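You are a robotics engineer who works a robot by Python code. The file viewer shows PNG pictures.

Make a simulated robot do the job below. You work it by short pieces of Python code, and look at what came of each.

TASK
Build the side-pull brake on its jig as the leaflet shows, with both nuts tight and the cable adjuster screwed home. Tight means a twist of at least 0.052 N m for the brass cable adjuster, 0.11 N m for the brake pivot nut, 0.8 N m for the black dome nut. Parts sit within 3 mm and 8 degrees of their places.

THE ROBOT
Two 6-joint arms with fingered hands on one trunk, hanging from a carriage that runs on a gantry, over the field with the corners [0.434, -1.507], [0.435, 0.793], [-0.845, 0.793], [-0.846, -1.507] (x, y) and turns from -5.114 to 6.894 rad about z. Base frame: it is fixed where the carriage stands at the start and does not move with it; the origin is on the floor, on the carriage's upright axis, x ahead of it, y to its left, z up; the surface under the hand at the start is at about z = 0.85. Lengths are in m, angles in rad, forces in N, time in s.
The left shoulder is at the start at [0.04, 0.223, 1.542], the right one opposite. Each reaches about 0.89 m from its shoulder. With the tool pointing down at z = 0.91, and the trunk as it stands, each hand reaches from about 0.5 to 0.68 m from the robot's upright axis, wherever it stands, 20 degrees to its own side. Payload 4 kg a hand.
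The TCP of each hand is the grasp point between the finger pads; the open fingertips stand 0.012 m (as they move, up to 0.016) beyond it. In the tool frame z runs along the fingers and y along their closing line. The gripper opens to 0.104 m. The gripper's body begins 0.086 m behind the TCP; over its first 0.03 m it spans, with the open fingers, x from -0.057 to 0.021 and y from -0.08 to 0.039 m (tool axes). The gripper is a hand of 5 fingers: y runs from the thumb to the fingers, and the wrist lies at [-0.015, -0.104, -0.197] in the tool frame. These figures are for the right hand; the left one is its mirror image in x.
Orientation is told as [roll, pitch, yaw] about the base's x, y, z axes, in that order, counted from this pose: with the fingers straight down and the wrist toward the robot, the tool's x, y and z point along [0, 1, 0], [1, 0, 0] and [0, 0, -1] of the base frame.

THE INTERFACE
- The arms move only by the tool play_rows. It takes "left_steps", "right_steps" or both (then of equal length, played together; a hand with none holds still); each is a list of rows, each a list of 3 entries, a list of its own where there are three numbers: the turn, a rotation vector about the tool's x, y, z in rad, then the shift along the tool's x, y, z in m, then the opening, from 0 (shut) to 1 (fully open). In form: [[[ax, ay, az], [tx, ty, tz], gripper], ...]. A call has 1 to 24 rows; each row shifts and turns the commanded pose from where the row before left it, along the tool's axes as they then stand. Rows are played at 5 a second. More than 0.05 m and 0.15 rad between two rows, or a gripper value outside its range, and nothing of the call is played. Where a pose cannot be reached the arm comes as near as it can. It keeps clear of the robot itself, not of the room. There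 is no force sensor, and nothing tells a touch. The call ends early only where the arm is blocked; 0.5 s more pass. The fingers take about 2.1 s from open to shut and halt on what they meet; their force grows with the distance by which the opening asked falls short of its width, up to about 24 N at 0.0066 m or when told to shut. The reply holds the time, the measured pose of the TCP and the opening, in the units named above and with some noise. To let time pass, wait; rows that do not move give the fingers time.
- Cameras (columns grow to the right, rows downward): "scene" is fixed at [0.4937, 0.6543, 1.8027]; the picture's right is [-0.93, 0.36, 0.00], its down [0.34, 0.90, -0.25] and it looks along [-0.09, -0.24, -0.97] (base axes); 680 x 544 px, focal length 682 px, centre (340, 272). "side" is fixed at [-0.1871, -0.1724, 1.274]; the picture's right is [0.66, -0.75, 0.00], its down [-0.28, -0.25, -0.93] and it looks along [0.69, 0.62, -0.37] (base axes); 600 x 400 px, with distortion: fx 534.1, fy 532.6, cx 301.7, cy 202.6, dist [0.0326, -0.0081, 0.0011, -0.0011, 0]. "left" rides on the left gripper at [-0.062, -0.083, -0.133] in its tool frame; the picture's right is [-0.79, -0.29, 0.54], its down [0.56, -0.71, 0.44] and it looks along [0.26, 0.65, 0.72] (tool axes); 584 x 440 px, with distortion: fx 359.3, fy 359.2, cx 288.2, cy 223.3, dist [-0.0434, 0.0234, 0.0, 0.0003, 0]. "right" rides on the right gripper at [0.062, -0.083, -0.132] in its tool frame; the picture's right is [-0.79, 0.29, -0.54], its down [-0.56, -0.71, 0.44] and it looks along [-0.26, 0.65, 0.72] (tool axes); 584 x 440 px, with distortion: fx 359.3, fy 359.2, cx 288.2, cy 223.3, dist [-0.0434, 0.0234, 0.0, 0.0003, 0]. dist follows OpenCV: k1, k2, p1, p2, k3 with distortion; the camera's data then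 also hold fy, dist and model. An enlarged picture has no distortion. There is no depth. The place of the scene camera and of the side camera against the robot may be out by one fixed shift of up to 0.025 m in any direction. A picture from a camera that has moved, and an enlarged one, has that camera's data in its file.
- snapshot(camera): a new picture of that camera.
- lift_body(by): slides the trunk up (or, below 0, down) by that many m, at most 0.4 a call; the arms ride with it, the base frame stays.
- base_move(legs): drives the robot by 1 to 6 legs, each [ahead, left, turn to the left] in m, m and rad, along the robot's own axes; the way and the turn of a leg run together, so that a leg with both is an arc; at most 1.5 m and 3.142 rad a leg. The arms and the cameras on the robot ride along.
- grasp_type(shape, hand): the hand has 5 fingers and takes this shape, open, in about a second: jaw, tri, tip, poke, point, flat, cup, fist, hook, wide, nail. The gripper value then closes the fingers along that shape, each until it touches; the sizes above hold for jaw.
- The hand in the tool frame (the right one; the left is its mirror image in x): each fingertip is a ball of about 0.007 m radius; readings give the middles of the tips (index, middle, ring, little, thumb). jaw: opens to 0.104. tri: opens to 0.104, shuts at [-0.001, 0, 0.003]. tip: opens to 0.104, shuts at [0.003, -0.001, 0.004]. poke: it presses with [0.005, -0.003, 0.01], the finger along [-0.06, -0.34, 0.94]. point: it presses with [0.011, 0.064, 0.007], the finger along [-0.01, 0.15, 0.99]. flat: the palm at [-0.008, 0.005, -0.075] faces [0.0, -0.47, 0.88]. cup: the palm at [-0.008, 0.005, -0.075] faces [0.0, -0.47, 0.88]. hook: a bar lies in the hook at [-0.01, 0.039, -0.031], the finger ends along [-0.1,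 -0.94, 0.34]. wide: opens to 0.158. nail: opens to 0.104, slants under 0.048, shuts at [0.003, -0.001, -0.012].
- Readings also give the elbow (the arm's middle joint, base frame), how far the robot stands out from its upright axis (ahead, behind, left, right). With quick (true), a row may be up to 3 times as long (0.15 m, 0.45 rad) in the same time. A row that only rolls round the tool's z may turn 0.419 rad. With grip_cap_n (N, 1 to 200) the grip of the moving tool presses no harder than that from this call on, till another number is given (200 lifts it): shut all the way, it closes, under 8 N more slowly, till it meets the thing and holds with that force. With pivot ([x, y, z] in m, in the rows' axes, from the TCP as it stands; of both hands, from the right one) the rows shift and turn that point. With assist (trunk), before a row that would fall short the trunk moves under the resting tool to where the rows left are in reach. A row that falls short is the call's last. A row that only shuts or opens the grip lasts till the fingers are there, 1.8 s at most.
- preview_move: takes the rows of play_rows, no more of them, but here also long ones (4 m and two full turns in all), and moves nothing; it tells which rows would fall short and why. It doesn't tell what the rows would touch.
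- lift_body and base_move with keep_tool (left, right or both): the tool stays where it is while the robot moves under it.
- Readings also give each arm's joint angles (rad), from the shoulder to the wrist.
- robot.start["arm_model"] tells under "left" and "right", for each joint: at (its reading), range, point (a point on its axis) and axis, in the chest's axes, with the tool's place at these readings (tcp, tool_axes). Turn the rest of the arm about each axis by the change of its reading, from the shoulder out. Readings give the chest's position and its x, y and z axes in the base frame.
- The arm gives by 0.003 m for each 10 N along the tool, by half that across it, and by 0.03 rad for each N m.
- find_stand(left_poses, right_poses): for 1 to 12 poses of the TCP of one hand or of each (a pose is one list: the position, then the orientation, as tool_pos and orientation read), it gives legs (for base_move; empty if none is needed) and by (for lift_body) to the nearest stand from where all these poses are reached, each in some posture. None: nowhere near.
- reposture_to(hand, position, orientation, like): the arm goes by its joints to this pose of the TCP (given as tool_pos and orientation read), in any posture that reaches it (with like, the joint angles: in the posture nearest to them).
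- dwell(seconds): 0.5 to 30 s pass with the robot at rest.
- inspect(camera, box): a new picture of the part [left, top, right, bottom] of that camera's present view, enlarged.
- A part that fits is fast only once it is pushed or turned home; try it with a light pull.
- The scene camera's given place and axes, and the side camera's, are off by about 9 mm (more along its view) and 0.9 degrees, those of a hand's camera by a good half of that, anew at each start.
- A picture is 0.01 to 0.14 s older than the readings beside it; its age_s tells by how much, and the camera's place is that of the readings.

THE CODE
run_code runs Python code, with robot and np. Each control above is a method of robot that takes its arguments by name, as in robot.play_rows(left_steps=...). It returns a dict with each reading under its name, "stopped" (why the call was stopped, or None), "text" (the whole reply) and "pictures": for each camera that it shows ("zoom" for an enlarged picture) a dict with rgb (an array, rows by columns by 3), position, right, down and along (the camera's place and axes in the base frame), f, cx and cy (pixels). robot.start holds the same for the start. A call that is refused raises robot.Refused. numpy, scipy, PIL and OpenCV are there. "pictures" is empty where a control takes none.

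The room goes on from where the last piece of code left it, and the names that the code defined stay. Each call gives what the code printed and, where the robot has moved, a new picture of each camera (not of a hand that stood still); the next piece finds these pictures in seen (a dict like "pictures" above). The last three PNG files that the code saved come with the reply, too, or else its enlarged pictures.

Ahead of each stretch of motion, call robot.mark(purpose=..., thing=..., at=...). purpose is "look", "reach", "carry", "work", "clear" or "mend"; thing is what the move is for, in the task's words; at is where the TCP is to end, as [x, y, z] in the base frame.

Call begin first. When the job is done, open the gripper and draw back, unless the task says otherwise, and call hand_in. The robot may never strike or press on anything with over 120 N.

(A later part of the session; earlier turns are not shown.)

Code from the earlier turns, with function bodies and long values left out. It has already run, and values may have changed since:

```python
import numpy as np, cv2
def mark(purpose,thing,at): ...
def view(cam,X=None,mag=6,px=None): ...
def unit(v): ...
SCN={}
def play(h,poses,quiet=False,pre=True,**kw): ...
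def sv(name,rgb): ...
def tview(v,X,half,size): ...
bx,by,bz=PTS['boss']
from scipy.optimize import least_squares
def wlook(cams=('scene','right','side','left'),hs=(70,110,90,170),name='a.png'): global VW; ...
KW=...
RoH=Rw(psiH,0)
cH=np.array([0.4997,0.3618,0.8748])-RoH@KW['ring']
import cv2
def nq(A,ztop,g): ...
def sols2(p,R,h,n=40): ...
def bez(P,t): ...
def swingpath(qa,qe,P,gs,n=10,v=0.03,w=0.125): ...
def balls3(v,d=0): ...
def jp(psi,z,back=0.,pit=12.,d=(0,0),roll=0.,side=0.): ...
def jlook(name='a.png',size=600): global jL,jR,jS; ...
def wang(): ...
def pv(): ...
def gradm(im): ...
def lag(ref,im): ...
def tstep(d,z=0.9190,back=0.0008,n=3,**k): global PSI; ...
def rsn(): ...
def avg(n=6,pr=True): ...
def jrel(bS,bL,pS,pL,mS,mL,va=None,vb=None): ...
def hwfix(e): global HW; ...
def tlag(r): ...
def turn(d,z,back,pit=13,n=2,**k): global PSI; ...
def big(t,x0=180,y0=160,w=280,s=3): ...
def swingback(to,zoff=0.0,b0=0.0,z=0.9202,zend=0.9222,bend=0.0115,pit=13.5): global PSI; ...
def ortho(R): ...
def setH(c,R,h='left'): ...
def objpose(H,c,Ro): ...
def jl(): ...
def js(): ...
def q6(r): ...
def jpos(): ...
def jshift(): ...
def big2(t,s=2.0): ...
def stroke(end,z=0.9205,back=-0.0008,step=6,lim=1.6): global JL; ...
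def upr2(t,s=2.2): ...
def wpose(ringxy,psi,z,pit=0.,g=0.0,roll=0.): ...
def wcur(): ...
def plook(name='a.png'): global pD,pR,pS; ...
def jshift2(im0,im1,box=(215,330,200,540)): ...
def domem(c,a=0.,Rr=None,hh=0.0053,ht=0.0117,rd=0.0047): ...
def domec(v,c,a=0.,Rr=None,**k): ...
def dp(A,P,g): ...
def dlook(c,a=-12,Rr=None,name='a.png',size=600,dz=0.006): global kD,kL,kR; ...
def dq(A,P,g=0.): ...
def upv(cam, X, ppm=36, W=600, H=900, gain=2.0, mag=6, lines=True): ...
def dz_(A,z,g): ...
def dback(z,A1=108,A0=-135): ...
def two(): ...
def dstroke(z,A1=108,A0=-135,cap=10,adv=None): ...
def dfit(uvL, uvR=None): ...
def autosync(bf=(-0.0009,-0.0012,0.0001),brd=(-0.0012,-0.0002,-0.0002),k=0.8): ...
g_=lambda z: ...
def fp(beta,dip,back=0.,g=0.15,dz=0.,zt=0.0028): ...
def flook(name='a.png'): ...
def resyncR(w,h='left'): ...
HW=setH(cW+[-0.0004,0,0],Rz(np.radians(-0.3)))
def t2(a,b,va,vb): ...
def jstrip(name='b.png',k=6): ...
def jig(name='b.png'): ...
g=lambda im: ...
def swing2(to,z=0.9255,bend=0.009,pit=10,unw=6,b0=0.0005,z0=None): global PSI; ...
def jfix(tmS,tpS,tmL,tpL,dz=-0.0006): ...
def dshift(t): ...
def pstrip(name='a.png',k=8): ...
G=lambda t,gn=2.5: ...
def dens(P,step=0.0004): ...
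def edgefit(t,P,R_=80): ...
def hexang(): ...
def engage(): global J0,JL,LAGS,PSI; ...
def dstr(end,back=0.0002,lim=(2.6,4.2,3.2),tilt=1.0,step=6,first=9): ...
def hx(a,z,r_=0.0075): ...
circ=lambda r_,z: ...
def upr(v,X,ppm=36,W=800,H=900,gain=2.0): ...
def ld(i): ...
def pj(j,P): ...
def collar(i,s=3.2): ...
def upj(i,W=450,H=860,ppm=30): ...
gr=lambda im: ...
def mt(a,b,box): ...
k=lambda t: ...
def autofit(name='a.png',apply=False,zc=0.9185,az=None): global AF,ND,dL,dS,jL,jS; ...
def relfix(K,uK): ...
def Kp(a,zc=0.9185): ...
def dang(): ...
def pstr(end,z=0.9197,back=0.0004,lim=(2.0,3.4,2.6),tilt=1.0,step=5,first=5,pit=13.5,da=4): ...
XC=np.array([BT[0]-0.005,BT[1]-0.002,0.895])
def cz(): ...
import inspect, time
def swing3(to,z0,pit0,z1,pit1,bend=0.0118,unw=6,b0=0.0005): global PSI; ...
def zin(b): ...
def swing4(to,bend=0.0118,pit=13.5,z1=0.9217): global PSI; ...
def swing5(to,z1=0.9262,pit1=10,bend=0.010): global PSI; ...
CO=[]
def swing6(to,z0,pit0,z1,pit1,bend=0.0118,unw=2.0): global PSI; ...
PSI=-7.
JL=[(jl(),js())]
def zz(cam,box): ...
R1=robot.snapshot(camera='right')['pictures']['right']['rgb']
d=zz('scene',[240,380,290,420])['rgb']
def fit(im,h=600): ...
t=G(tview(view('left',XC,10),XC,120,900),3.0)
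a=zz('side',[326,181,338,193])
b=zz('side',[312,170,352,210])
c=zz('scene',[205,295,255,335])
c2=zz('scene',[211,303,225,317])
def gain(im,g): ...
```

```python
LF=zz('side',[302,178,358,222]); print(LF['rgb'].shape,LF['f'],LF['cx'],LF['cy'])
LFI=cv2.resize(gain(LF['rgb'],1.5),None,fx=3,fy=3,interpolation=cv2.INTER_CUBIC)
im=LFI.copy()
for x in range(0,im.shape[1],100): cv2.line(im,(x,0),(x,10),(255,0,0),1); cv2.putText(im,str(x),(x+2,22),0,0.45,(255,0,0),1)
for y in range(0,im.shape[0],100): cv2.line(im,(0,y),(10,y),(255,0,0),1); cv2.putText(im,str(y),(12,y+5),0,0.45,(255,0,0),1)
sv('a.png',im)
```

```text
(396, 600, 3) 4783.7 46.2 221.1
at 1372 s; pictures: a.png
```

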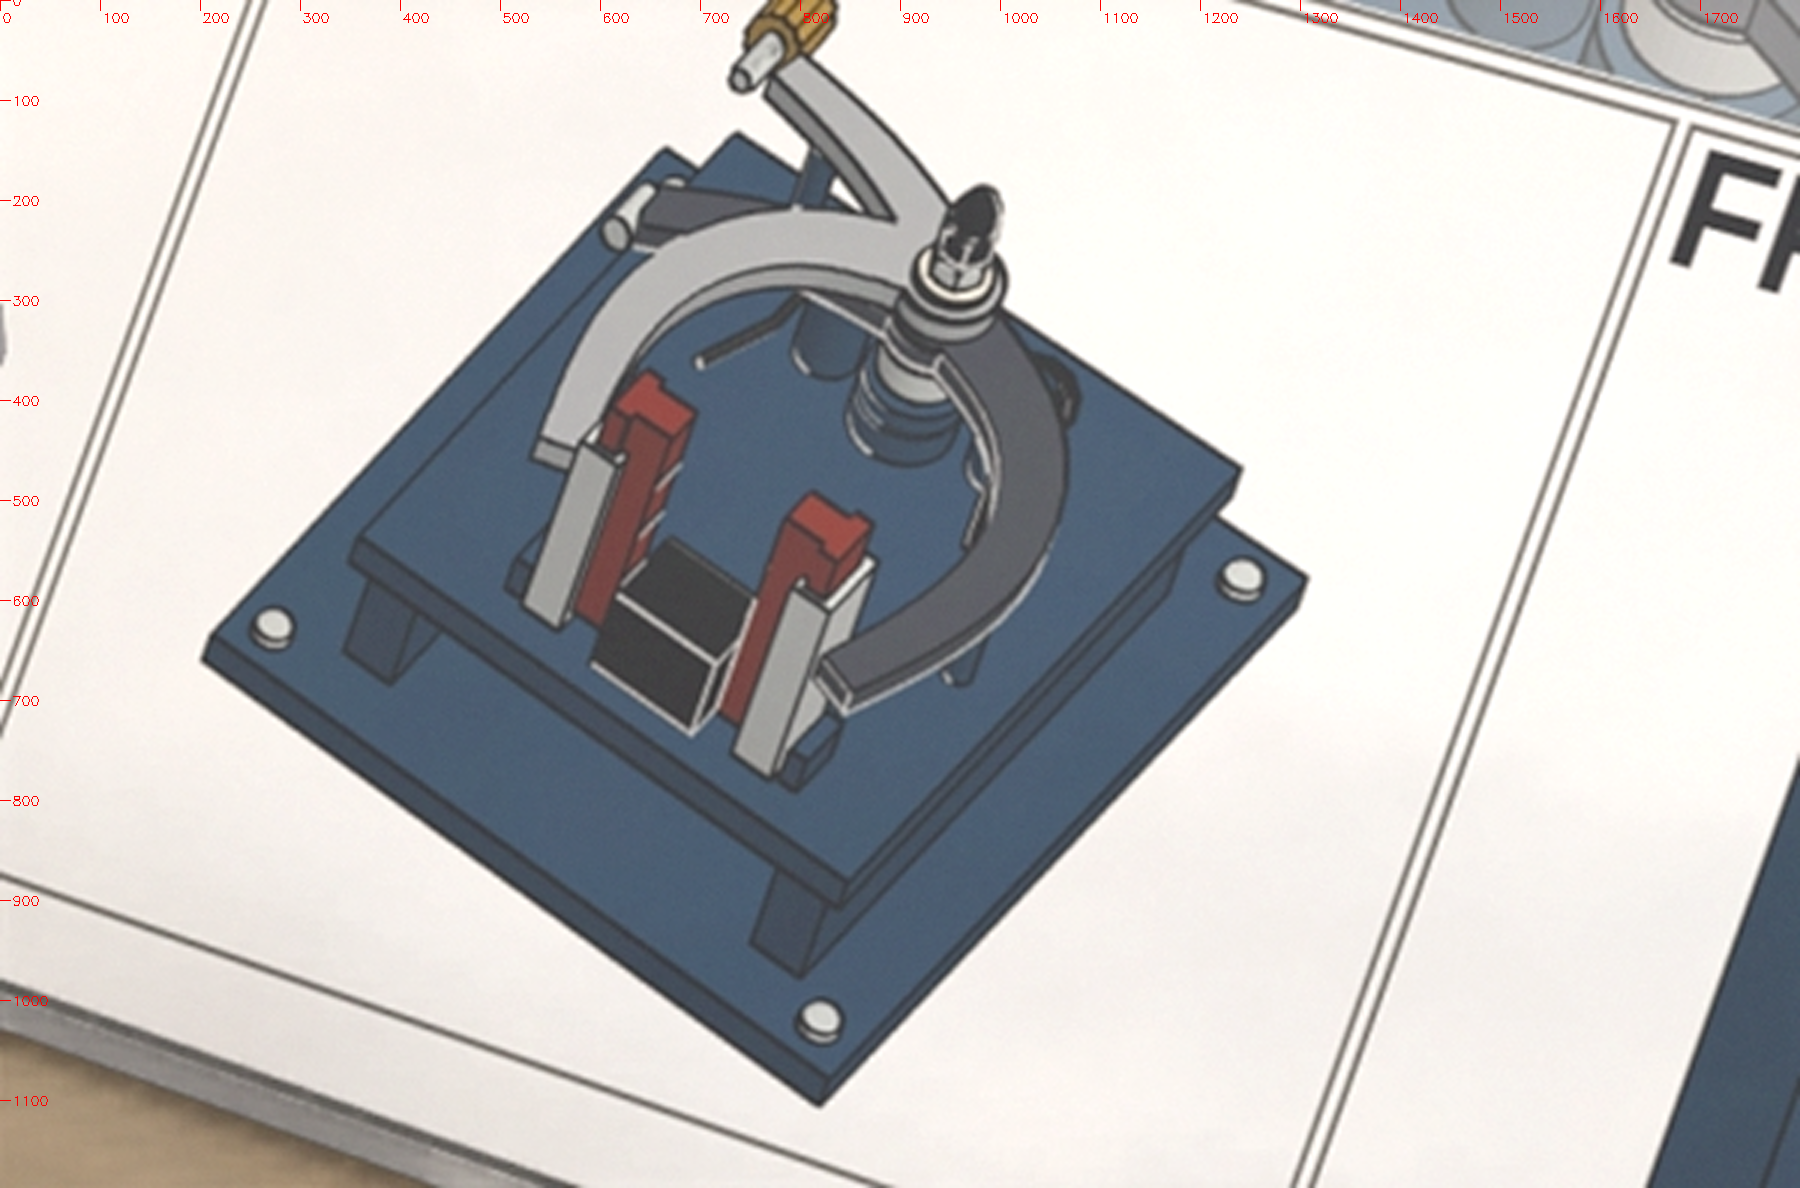

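```python
PP=[((0.2897,0.548,0.8565),(212,635)),((0.2897,0.393,0.8565),(830,1076)),((0.4445,0.393,0.8565),(1307,578)),((0.4445,0.548,0.8565),(667,148)),
((0.3007,0.529,0.884),(358,537)),((0.3007,0.4065,0.884),(847,880)),((0.4287,0.4065,0.884),(1241,468)),((0.4287,0.529,0.884),(738,133)),
((0.308,by+0.0115,0.90),(618,597)),((0.308,by-0.0115,0.90),(714,660)),((0.326,by+0.0115,0.9),(672,540)),((0.308,by+0.0115,0.884),(593,664)),((0.308,by-0.0115,0.884),(691,733)),
((0.3091,by-0.0308,0.9215),(830,610)),((0.3091,by-0.022,0.9215),(792,586)),((0.3091,by-0.0308,0.8845),(772,778)),((0.3091,by+0.0308,0.9215),(582,441)),((0.3091,by+0.022,0.9215),(617,462)),((0.3091,by+0.0308,0.8845),(524,605)),((0.3091,by+0.022,0.8845),(559,630)),((bx,by,0.9163),(957,274))]
Xs=(np.array([p[0] for p in PP])-[bx,by,0.9])*1e3; Us=np.array([p[1] for p in PP],float)
def lpj(x,X): 
    X=np.atleast_2d(X); h=np.c_[X,np.ones(len(X))]; w=1+X@x[8:11]*1e-3; return np.c_[h@x[:4],h@x[4:8]]/w[:,None]
A=np.linalg.lstsq(np.c_[Xs,np.ones(len(Xs))],Us,rcond=None)[0]
s=least_squares(lambda x:(lpj(x,Xs)-Us).ravel(),np.r_[A[:,0],A[:,1],0,0,0]); LX=s.x; print(s.fun.reshape(-1,2).round(0).T, LX.round(2))
LP=lambda X:lpj(LX,(np.atleast_2d(X)-[bx,by,0.9])*1e3)
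off=np.array([957,274])-LP([bx,by,0.9163])[0]
k=6; x0,y0=880,160; im=cv2.resize(LFI[y0:y0+190,x0:x0+160],None,fx=k,fy=k,interpolation=cv2.INTER_CUBIC); ims=[im.copy()]
an=np.linspace(0,2*np.pi,50)
def circ(r,z): return np.c_[bx+r*np.cos(an),by+r*np.sin(an),np.full(50,z)]
for dz in (0,-0.002):
    j=im.copy()
    cur=[(circ(0.0085,0.9163),(0,255,0)),(circ(0.0055,0.921),(0,255,255)),(circ(0.0055,0.9237+dz),(255,0,0))]+[(circ(0.0047*np.cos(a),0.9303+dz+0.0047*np.sin(a)),(255,128,0)) for a in (0,0.4,0.8,1.2)]
    for c_,col in cur: cv2.polylines(j,[(((LP(c_)+off)-[x0,y0])*k).astype(np.int32)],False,col,1)
    ims.append(j)
sv('a.png',np.hstack(ims))
```

```text
[[-1. -3. -1. -0. -0.  1.  2. -1.  3. -0.  3.  4. -2. -1.  1. -0. -2. -2.  0.  0. -2.]
 [ 3.  1.  1.  3. -2. -0. -1. -3. -3. -2. -3.  1. -3.  3.  2.  1.  0.  4.  0. -0.  1.]] [  2.98  -3.91   1.5  930.11  -3.25  -2.69  -4.52 348.34  -0.08   0.22  -0.05]
scaled a.png 0.6597222222222222
at 1372 s; pictures: a.png
```

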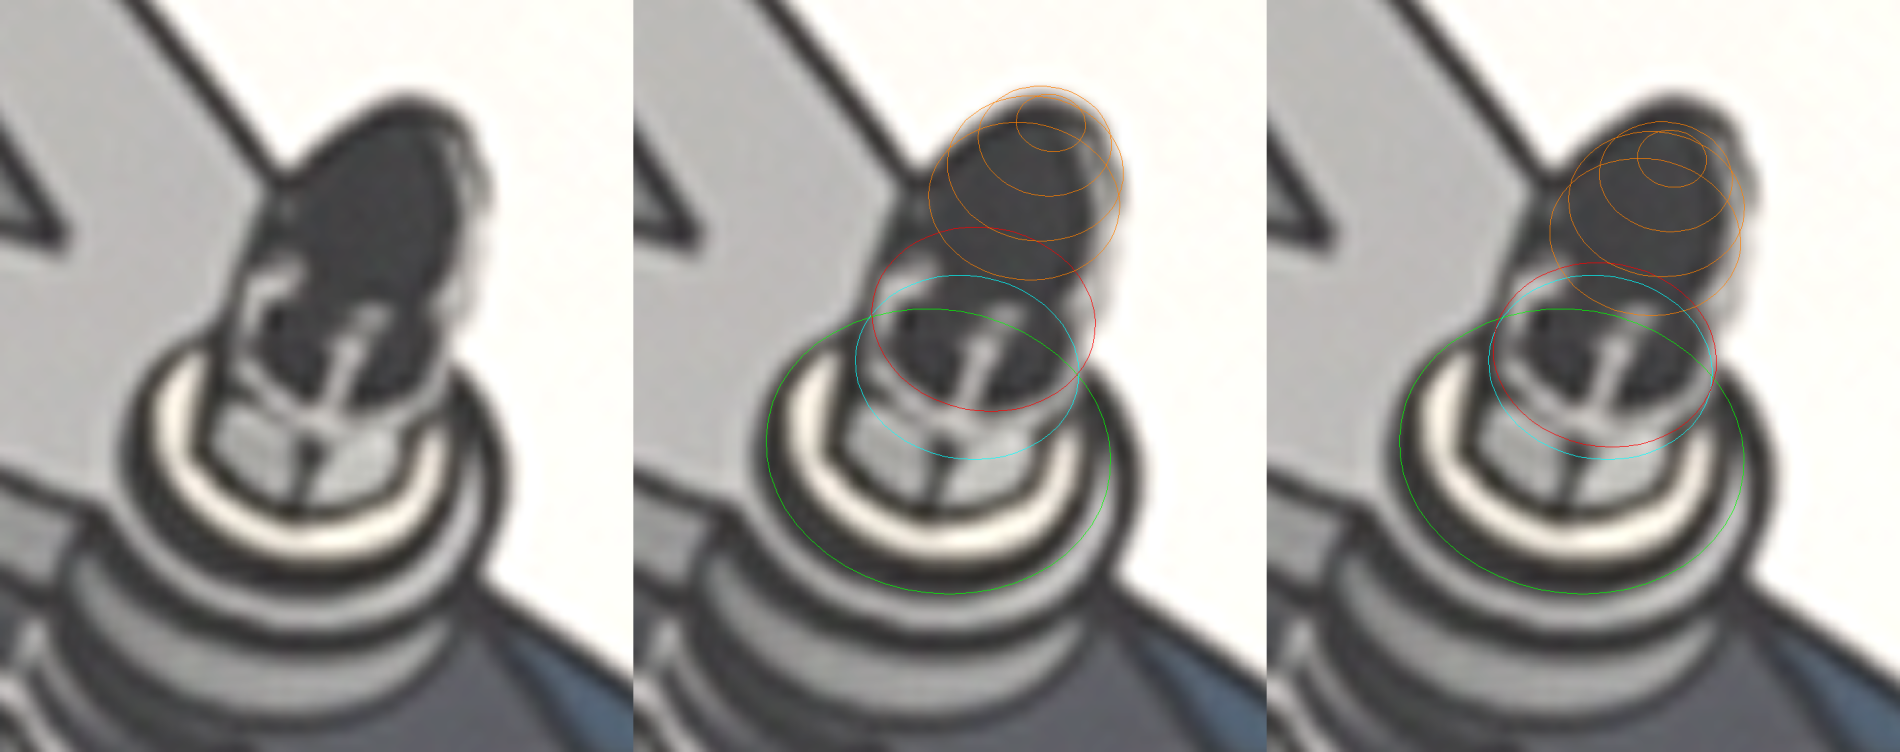

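```python
mark('clear','wrench',list(jp(-10,0.9235,0.022,13.5)[0]))
ps=[jp(PSI+u,z,back=b,pit=13.5) for u,b,z in ((0,0.002,0.9197),(0,0.005,0.9202),(0,0.009,0.9211),(0.5,0.014,0.9222),(1,0.022,0.9235),(1,0.022,0.9235))]
r=play('left',ps); PSI+=1
Xk=np.array([bx,by,0.918])
vR=view('right',Xk,12); vL=view('left',Xk,5); vS=view('scene',Xk,12)
tR=tview(vR,Xk,200,800); tL=tview(vL,Xk,200,800)
sv('a.png',np.hstack([G(tR,1.8)['rgb'],G(tL,1.5)['rgb']]))
print(vR['position'],vL['position'],vR['f'],vL['f'])
```

```text
left716 t 1373.1 cmd [0.2709 0.4762 0.9478] rpy [ -42.1   69.  -162.9] w 0.0 | read-cmd [-1.4  0.1 -1.4] fk-cmd [-0.3 -1.5 -0. ] rot [-1.  2.  1.] 
[ 0.3694 -0.1326  1.0822] [0.1858 0.4068 1.0736] 4164.5 1747.7
at 1373 s; pictures: scene, left, side, a.png
```

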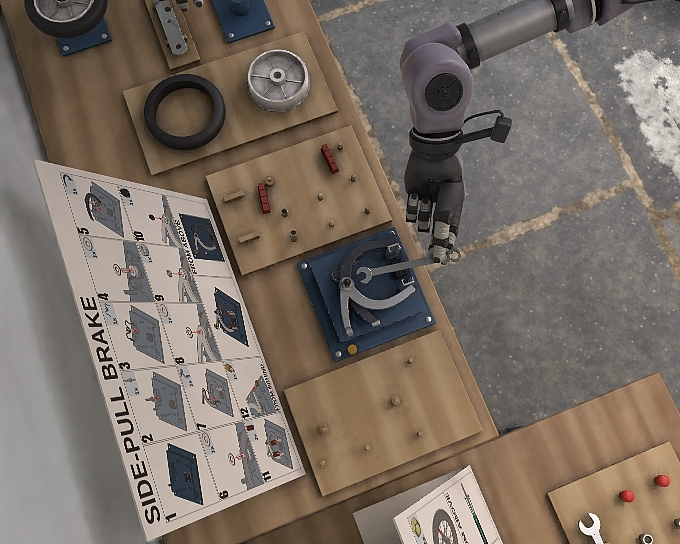

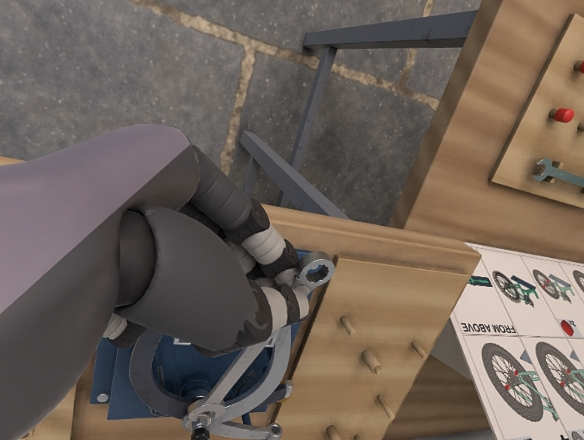

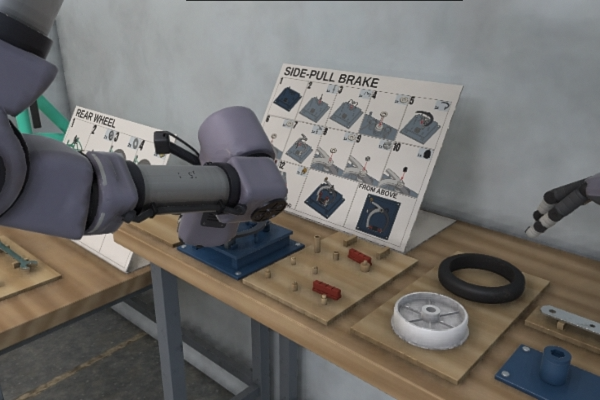

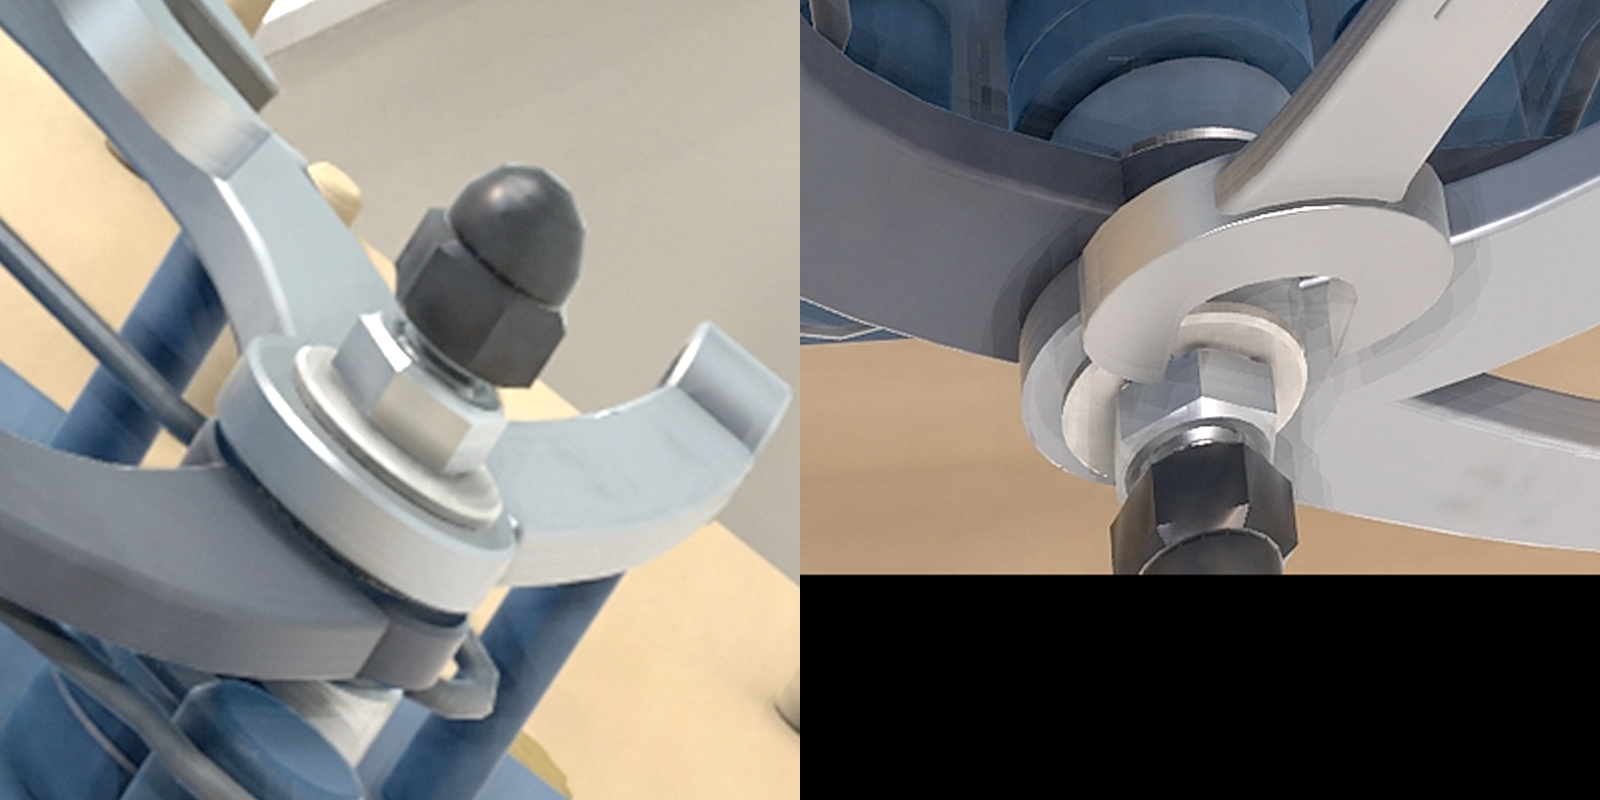

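```python
def sideview(v,C,half=0.016,z0=0.885,z1=0.94,s=24):
    d=unit(np.r_[(C-np.array(v['position']))[:2],0]); e=np.array([d[1],-d[0],0])
    a=np.arange(-half*1e3*s,half*1e3*s)/s*1e-3; z=z1-np.arange(0,(z1-z0)*1e3*s)/s*1e-3
    P=np.r_[C[:2],0][None,None]+a[None,:,None]*e+z[:,None,None]*np.array([0,0,1.])
    Q=P-np.array(v['position']); w=Q@np.array(v['along']); U=v['cx']+v['f']*(Q@np.array(v['right']))/w; V=v['cy']+v['f']*(Q@np.array(v['down']))/w
    im=cv2.remap(v['rgb'],U.astype(np.float32),V.astype(np.float32),cv2.INTER_CUBIC)
    pos=np.array(v['position']); n=d
    def to(X):
        X=np.atleast_2d(X); t=((np.r_[C[:2],0]-pos)@n)/((X-pos)@n); Y=pos+(X-pos)*t[:,None]
        return np.c_[((Y-C)@e+half)*1e3*s,(z1-Y[:,2])*1e3*s]
    return im,to
im,to=sideview(vR,Xk,z0=0.895); im=gain(im,1.7); j=im.copy()
for z in np.arange(0.896,0.94,0.001):
    y=int((0.94-z)*1e3*24); cv2.line(j,(0,y),(25 if round(z*1e3)%5 else 60,y),(255,0,0),1)
    if round(z*1e3)%5==0: cv2.putText(j,'%.3f'%z,(62,y+4),0,0.5,(255,0,0),1)
for r_,z,col in ((0.010,0.9148,(0,255,0)),(0.0077,0.9163,(0,255,0)),(0.0055,0.921,(0,255,255)),(0.0055,0.9237,(255,0,0)),(0.0047,0.929,(255,128,0))):
    cv2.polylines(j,[to(circ(r_,z)).astype(np.int32)],False,col,1)
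sv('a.png',np.hstack([im,j]))
```

```text
at 1373 s; pictures: a.png
```

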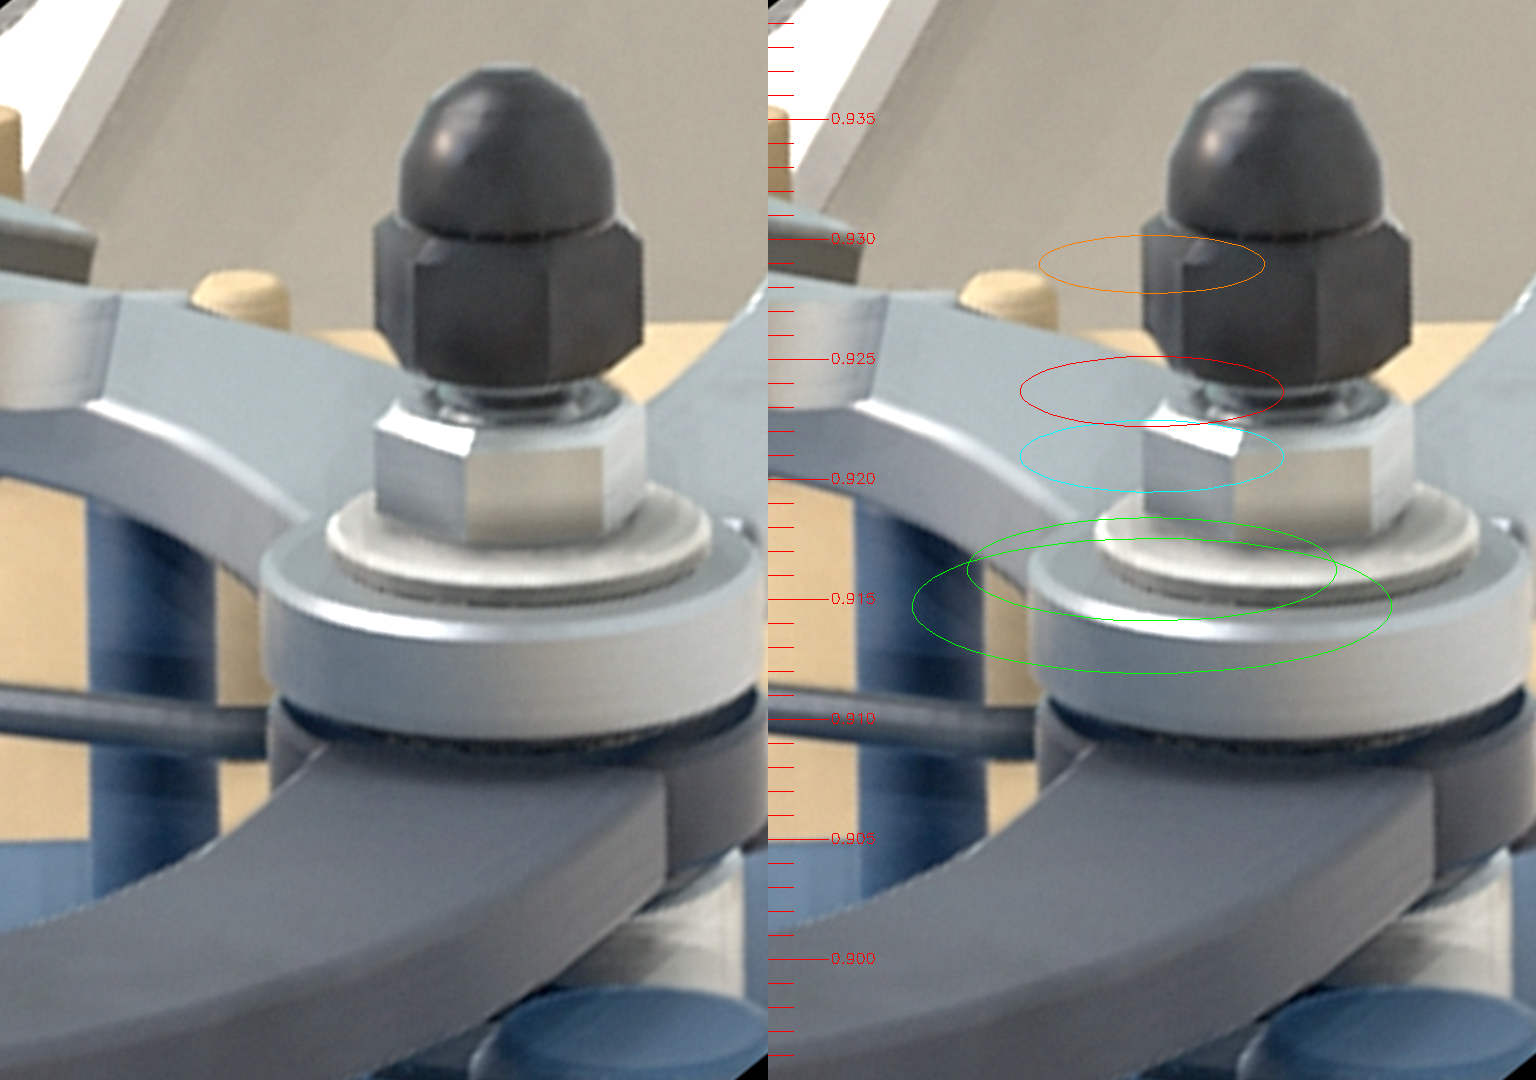

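```python
a=zz('side',[378,160,420,200]); b=zz('side',[340,150,382,190])
print(a['f'])
A10=cv2.resize(gain(a['rgb'],1.5),None,fx=3,fy=3,interpolation=cv2.INTER_CUBIC); A9=cv2.resize(gain(b['rgb'],1.5),None,fx=3,fy=3,interpolation=cv2.INTER_CUBIC)
sv('a.png',A10); sv('b.png',A9)
```

```text
5269.9
at 1373 s; pictures: a.png, b.png
```

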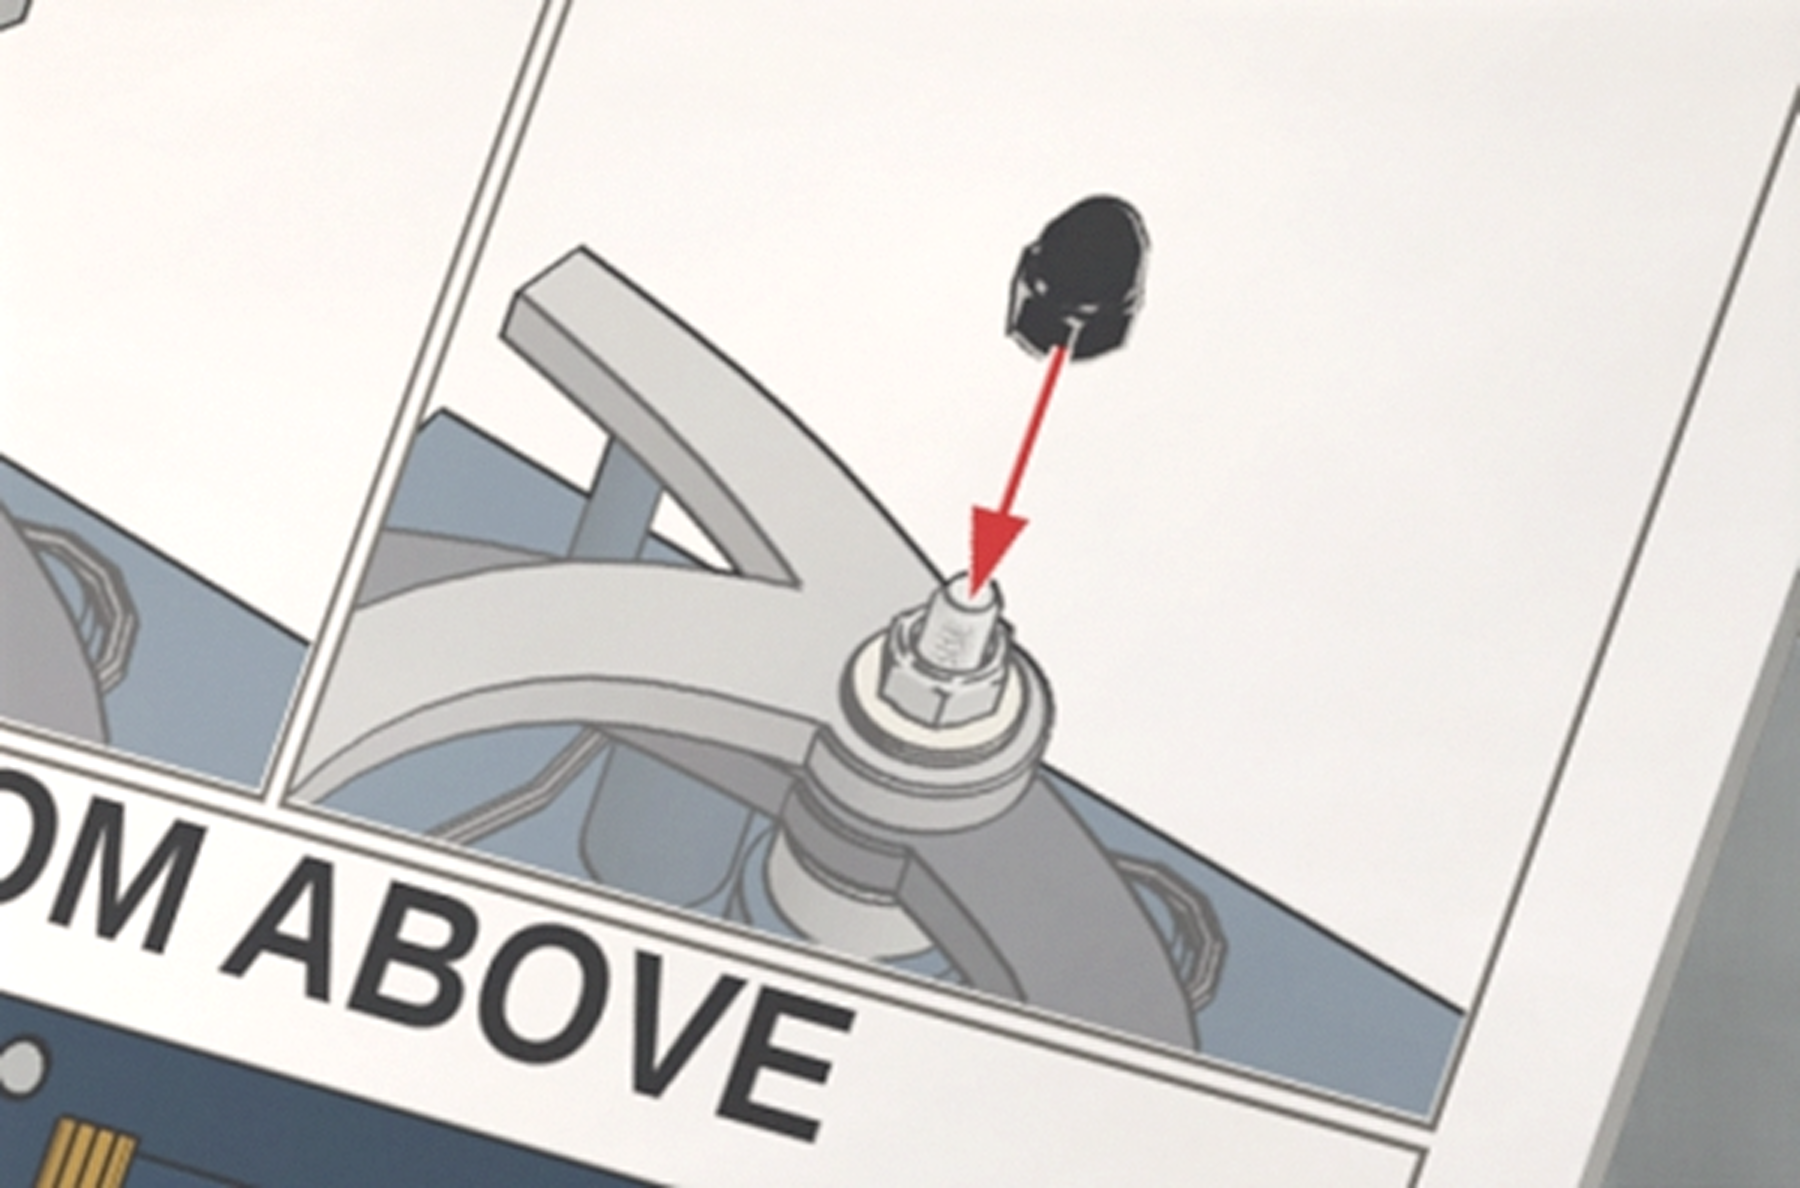

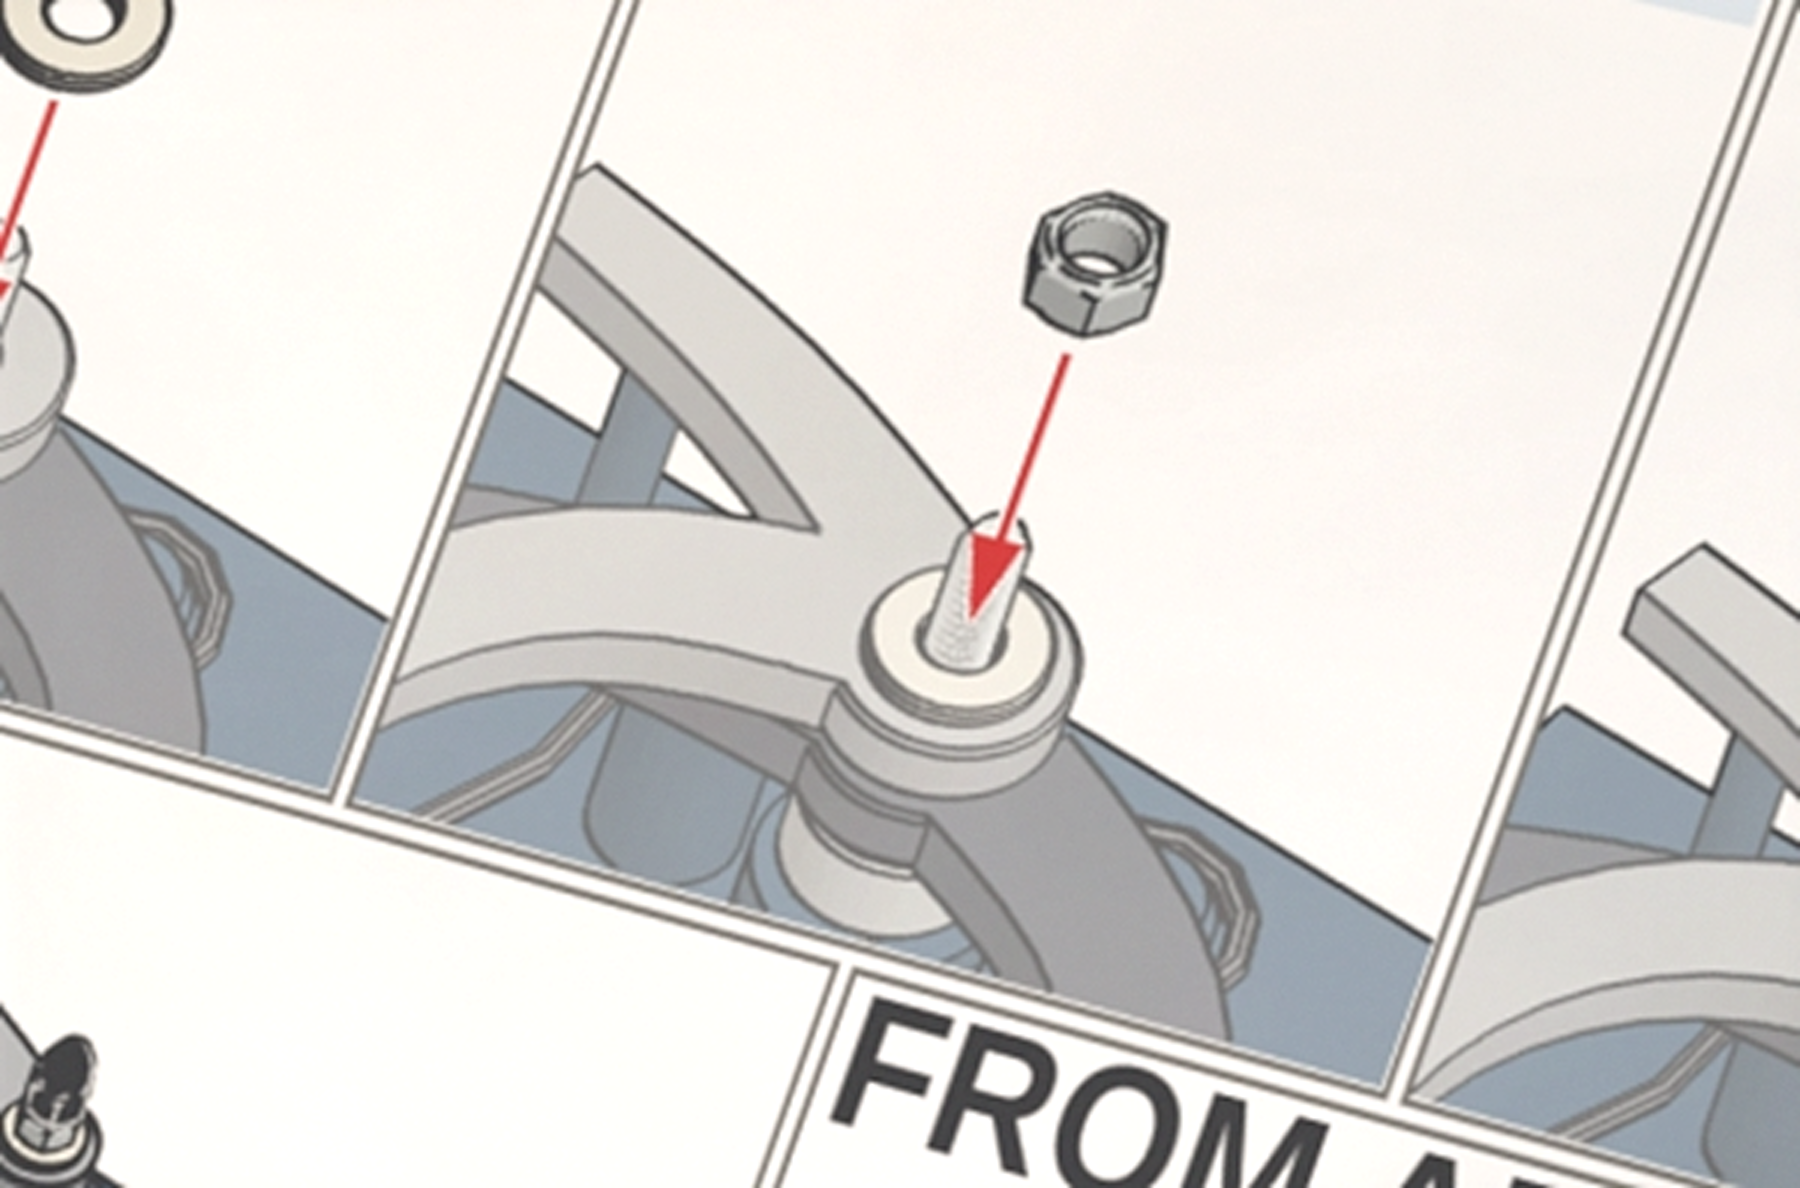

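```python
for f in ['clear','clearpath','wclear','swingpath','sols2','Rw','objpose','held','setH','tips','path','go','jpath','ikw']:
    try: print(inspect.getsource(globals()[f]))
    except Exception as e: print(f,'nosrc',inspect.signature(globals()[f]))
print(SCN.keys()); print(cH,RoH.round(3)); print(HW[0].round(4),HW[1].round(3)); print(KW)
wlook(cams=('scene','right','left'),hs=(70,110,170))
```

```text
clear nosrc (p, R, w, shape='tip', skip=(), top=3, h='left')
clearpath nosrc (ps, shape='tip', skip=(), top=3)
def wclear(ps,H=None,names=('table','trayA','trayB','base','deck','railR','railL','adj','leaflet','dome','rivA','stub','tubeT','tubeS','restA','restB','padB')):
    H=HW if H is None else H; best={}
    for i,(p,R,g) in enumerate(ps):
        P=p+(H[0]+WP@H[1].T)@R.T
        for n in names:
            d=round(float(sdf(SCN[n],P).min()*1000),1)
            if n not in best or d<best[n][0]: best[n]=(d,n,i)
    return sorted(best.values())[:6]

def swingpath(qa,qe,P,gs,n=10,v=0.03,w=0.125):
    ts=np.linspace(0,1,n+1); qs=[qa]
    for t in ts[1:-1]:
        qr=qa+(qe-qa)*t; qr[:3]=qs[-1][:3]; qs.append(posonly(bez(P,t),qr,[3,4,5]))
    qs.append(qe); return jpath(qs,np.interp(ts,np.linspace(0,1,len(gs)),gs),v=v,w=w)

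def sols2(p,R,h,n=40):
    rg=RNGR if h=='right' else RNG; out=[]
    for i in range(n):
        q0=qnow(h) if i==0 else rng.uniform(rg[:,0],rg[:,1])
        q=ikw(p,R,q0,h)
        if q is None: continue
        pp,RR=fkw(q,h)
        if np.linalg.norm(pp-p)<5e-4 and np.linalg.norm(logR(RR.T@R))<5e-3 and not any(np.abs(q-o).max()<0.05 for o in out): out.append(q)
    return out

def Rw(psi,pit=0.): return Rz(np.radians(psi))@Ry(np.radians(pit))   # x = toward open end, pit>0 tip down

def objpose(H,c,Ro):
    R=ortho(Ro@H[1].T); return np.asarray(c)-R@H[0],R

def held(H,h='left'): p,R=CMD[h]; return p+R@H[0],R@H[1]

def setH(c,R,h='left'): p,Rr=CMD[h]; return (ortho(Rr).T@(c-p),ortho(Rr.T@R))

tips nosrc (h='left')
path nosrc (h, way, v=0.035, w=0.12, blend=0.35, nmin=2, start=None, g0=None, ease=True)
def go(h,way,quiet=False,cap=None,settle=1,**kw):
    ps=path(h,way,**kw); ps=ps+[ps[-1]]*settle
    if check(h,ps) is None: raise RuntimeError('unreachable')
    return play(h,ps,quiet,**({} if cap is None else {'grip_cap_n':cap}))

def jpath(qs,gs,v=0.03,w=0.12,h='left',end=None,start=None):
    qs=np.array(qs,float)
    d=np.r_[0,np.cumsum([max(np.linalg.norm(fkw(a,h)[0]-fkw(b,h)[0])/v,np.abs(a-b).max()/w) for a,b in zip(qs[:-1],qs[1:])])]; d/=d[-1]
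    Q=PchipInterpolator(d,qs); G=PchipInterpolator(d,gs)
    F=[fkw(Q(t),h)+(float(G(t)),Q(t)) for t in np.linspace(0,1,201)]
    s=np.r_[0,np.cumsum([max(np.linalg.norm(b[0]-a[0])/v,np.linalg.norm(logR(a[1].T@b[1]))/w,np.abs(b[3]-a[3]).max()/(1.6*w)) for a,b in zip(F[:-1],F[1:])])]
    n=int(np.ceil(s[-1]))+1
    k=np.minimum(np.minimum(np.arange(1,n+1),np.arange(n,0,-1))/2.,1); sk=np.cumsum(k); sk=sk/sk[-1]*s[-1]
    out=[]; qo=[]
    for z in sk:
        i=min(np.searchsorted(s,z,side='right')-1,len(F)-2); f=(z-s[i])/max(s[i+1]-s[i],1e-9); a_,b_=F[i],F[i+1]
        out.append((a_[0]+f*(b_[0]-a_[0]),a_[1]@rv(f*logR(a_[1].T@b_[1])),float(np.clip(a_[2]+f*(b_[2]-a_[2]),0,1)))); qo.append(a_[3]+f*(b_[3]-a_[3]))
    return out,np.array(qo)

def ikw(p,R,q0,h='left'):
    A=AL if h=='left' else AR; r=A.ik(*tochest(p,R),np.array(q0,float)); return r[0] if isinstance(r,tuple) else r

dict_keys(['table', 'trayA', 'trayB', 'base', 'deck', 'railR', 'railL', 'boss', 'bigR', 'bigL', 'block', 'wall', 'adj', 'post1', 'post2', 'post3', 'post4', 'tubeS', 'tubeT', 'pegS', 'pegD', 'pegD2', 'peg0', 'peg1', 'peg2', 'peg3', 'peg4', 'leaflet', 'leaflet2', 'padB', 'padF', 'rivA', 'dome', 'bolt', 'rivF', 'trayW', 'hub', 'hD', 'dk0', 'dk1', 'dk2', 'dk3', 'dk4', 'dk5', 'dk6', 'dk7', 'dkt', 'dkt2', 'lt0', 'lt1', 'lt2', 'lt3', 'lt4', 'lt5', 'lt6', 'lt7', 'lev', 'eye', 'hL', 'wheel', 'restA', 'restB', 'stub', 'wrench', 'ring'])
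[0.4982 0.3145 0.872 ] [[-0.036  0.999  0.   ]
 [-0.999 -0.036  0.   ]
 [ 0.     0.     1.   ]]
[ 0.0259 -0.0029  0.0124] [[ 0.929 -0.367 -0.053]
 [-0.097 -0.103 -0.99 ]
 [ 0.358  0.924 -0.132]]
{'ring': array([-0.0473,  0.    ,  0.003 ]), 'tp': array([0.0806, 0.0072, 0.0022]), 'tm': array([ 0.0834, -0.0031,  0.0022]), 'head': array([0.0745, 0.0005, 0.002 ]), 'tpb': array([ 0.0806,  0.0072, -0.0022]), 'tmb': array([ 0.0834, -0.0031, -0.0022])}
at 1373 s; pictures: a.png
```

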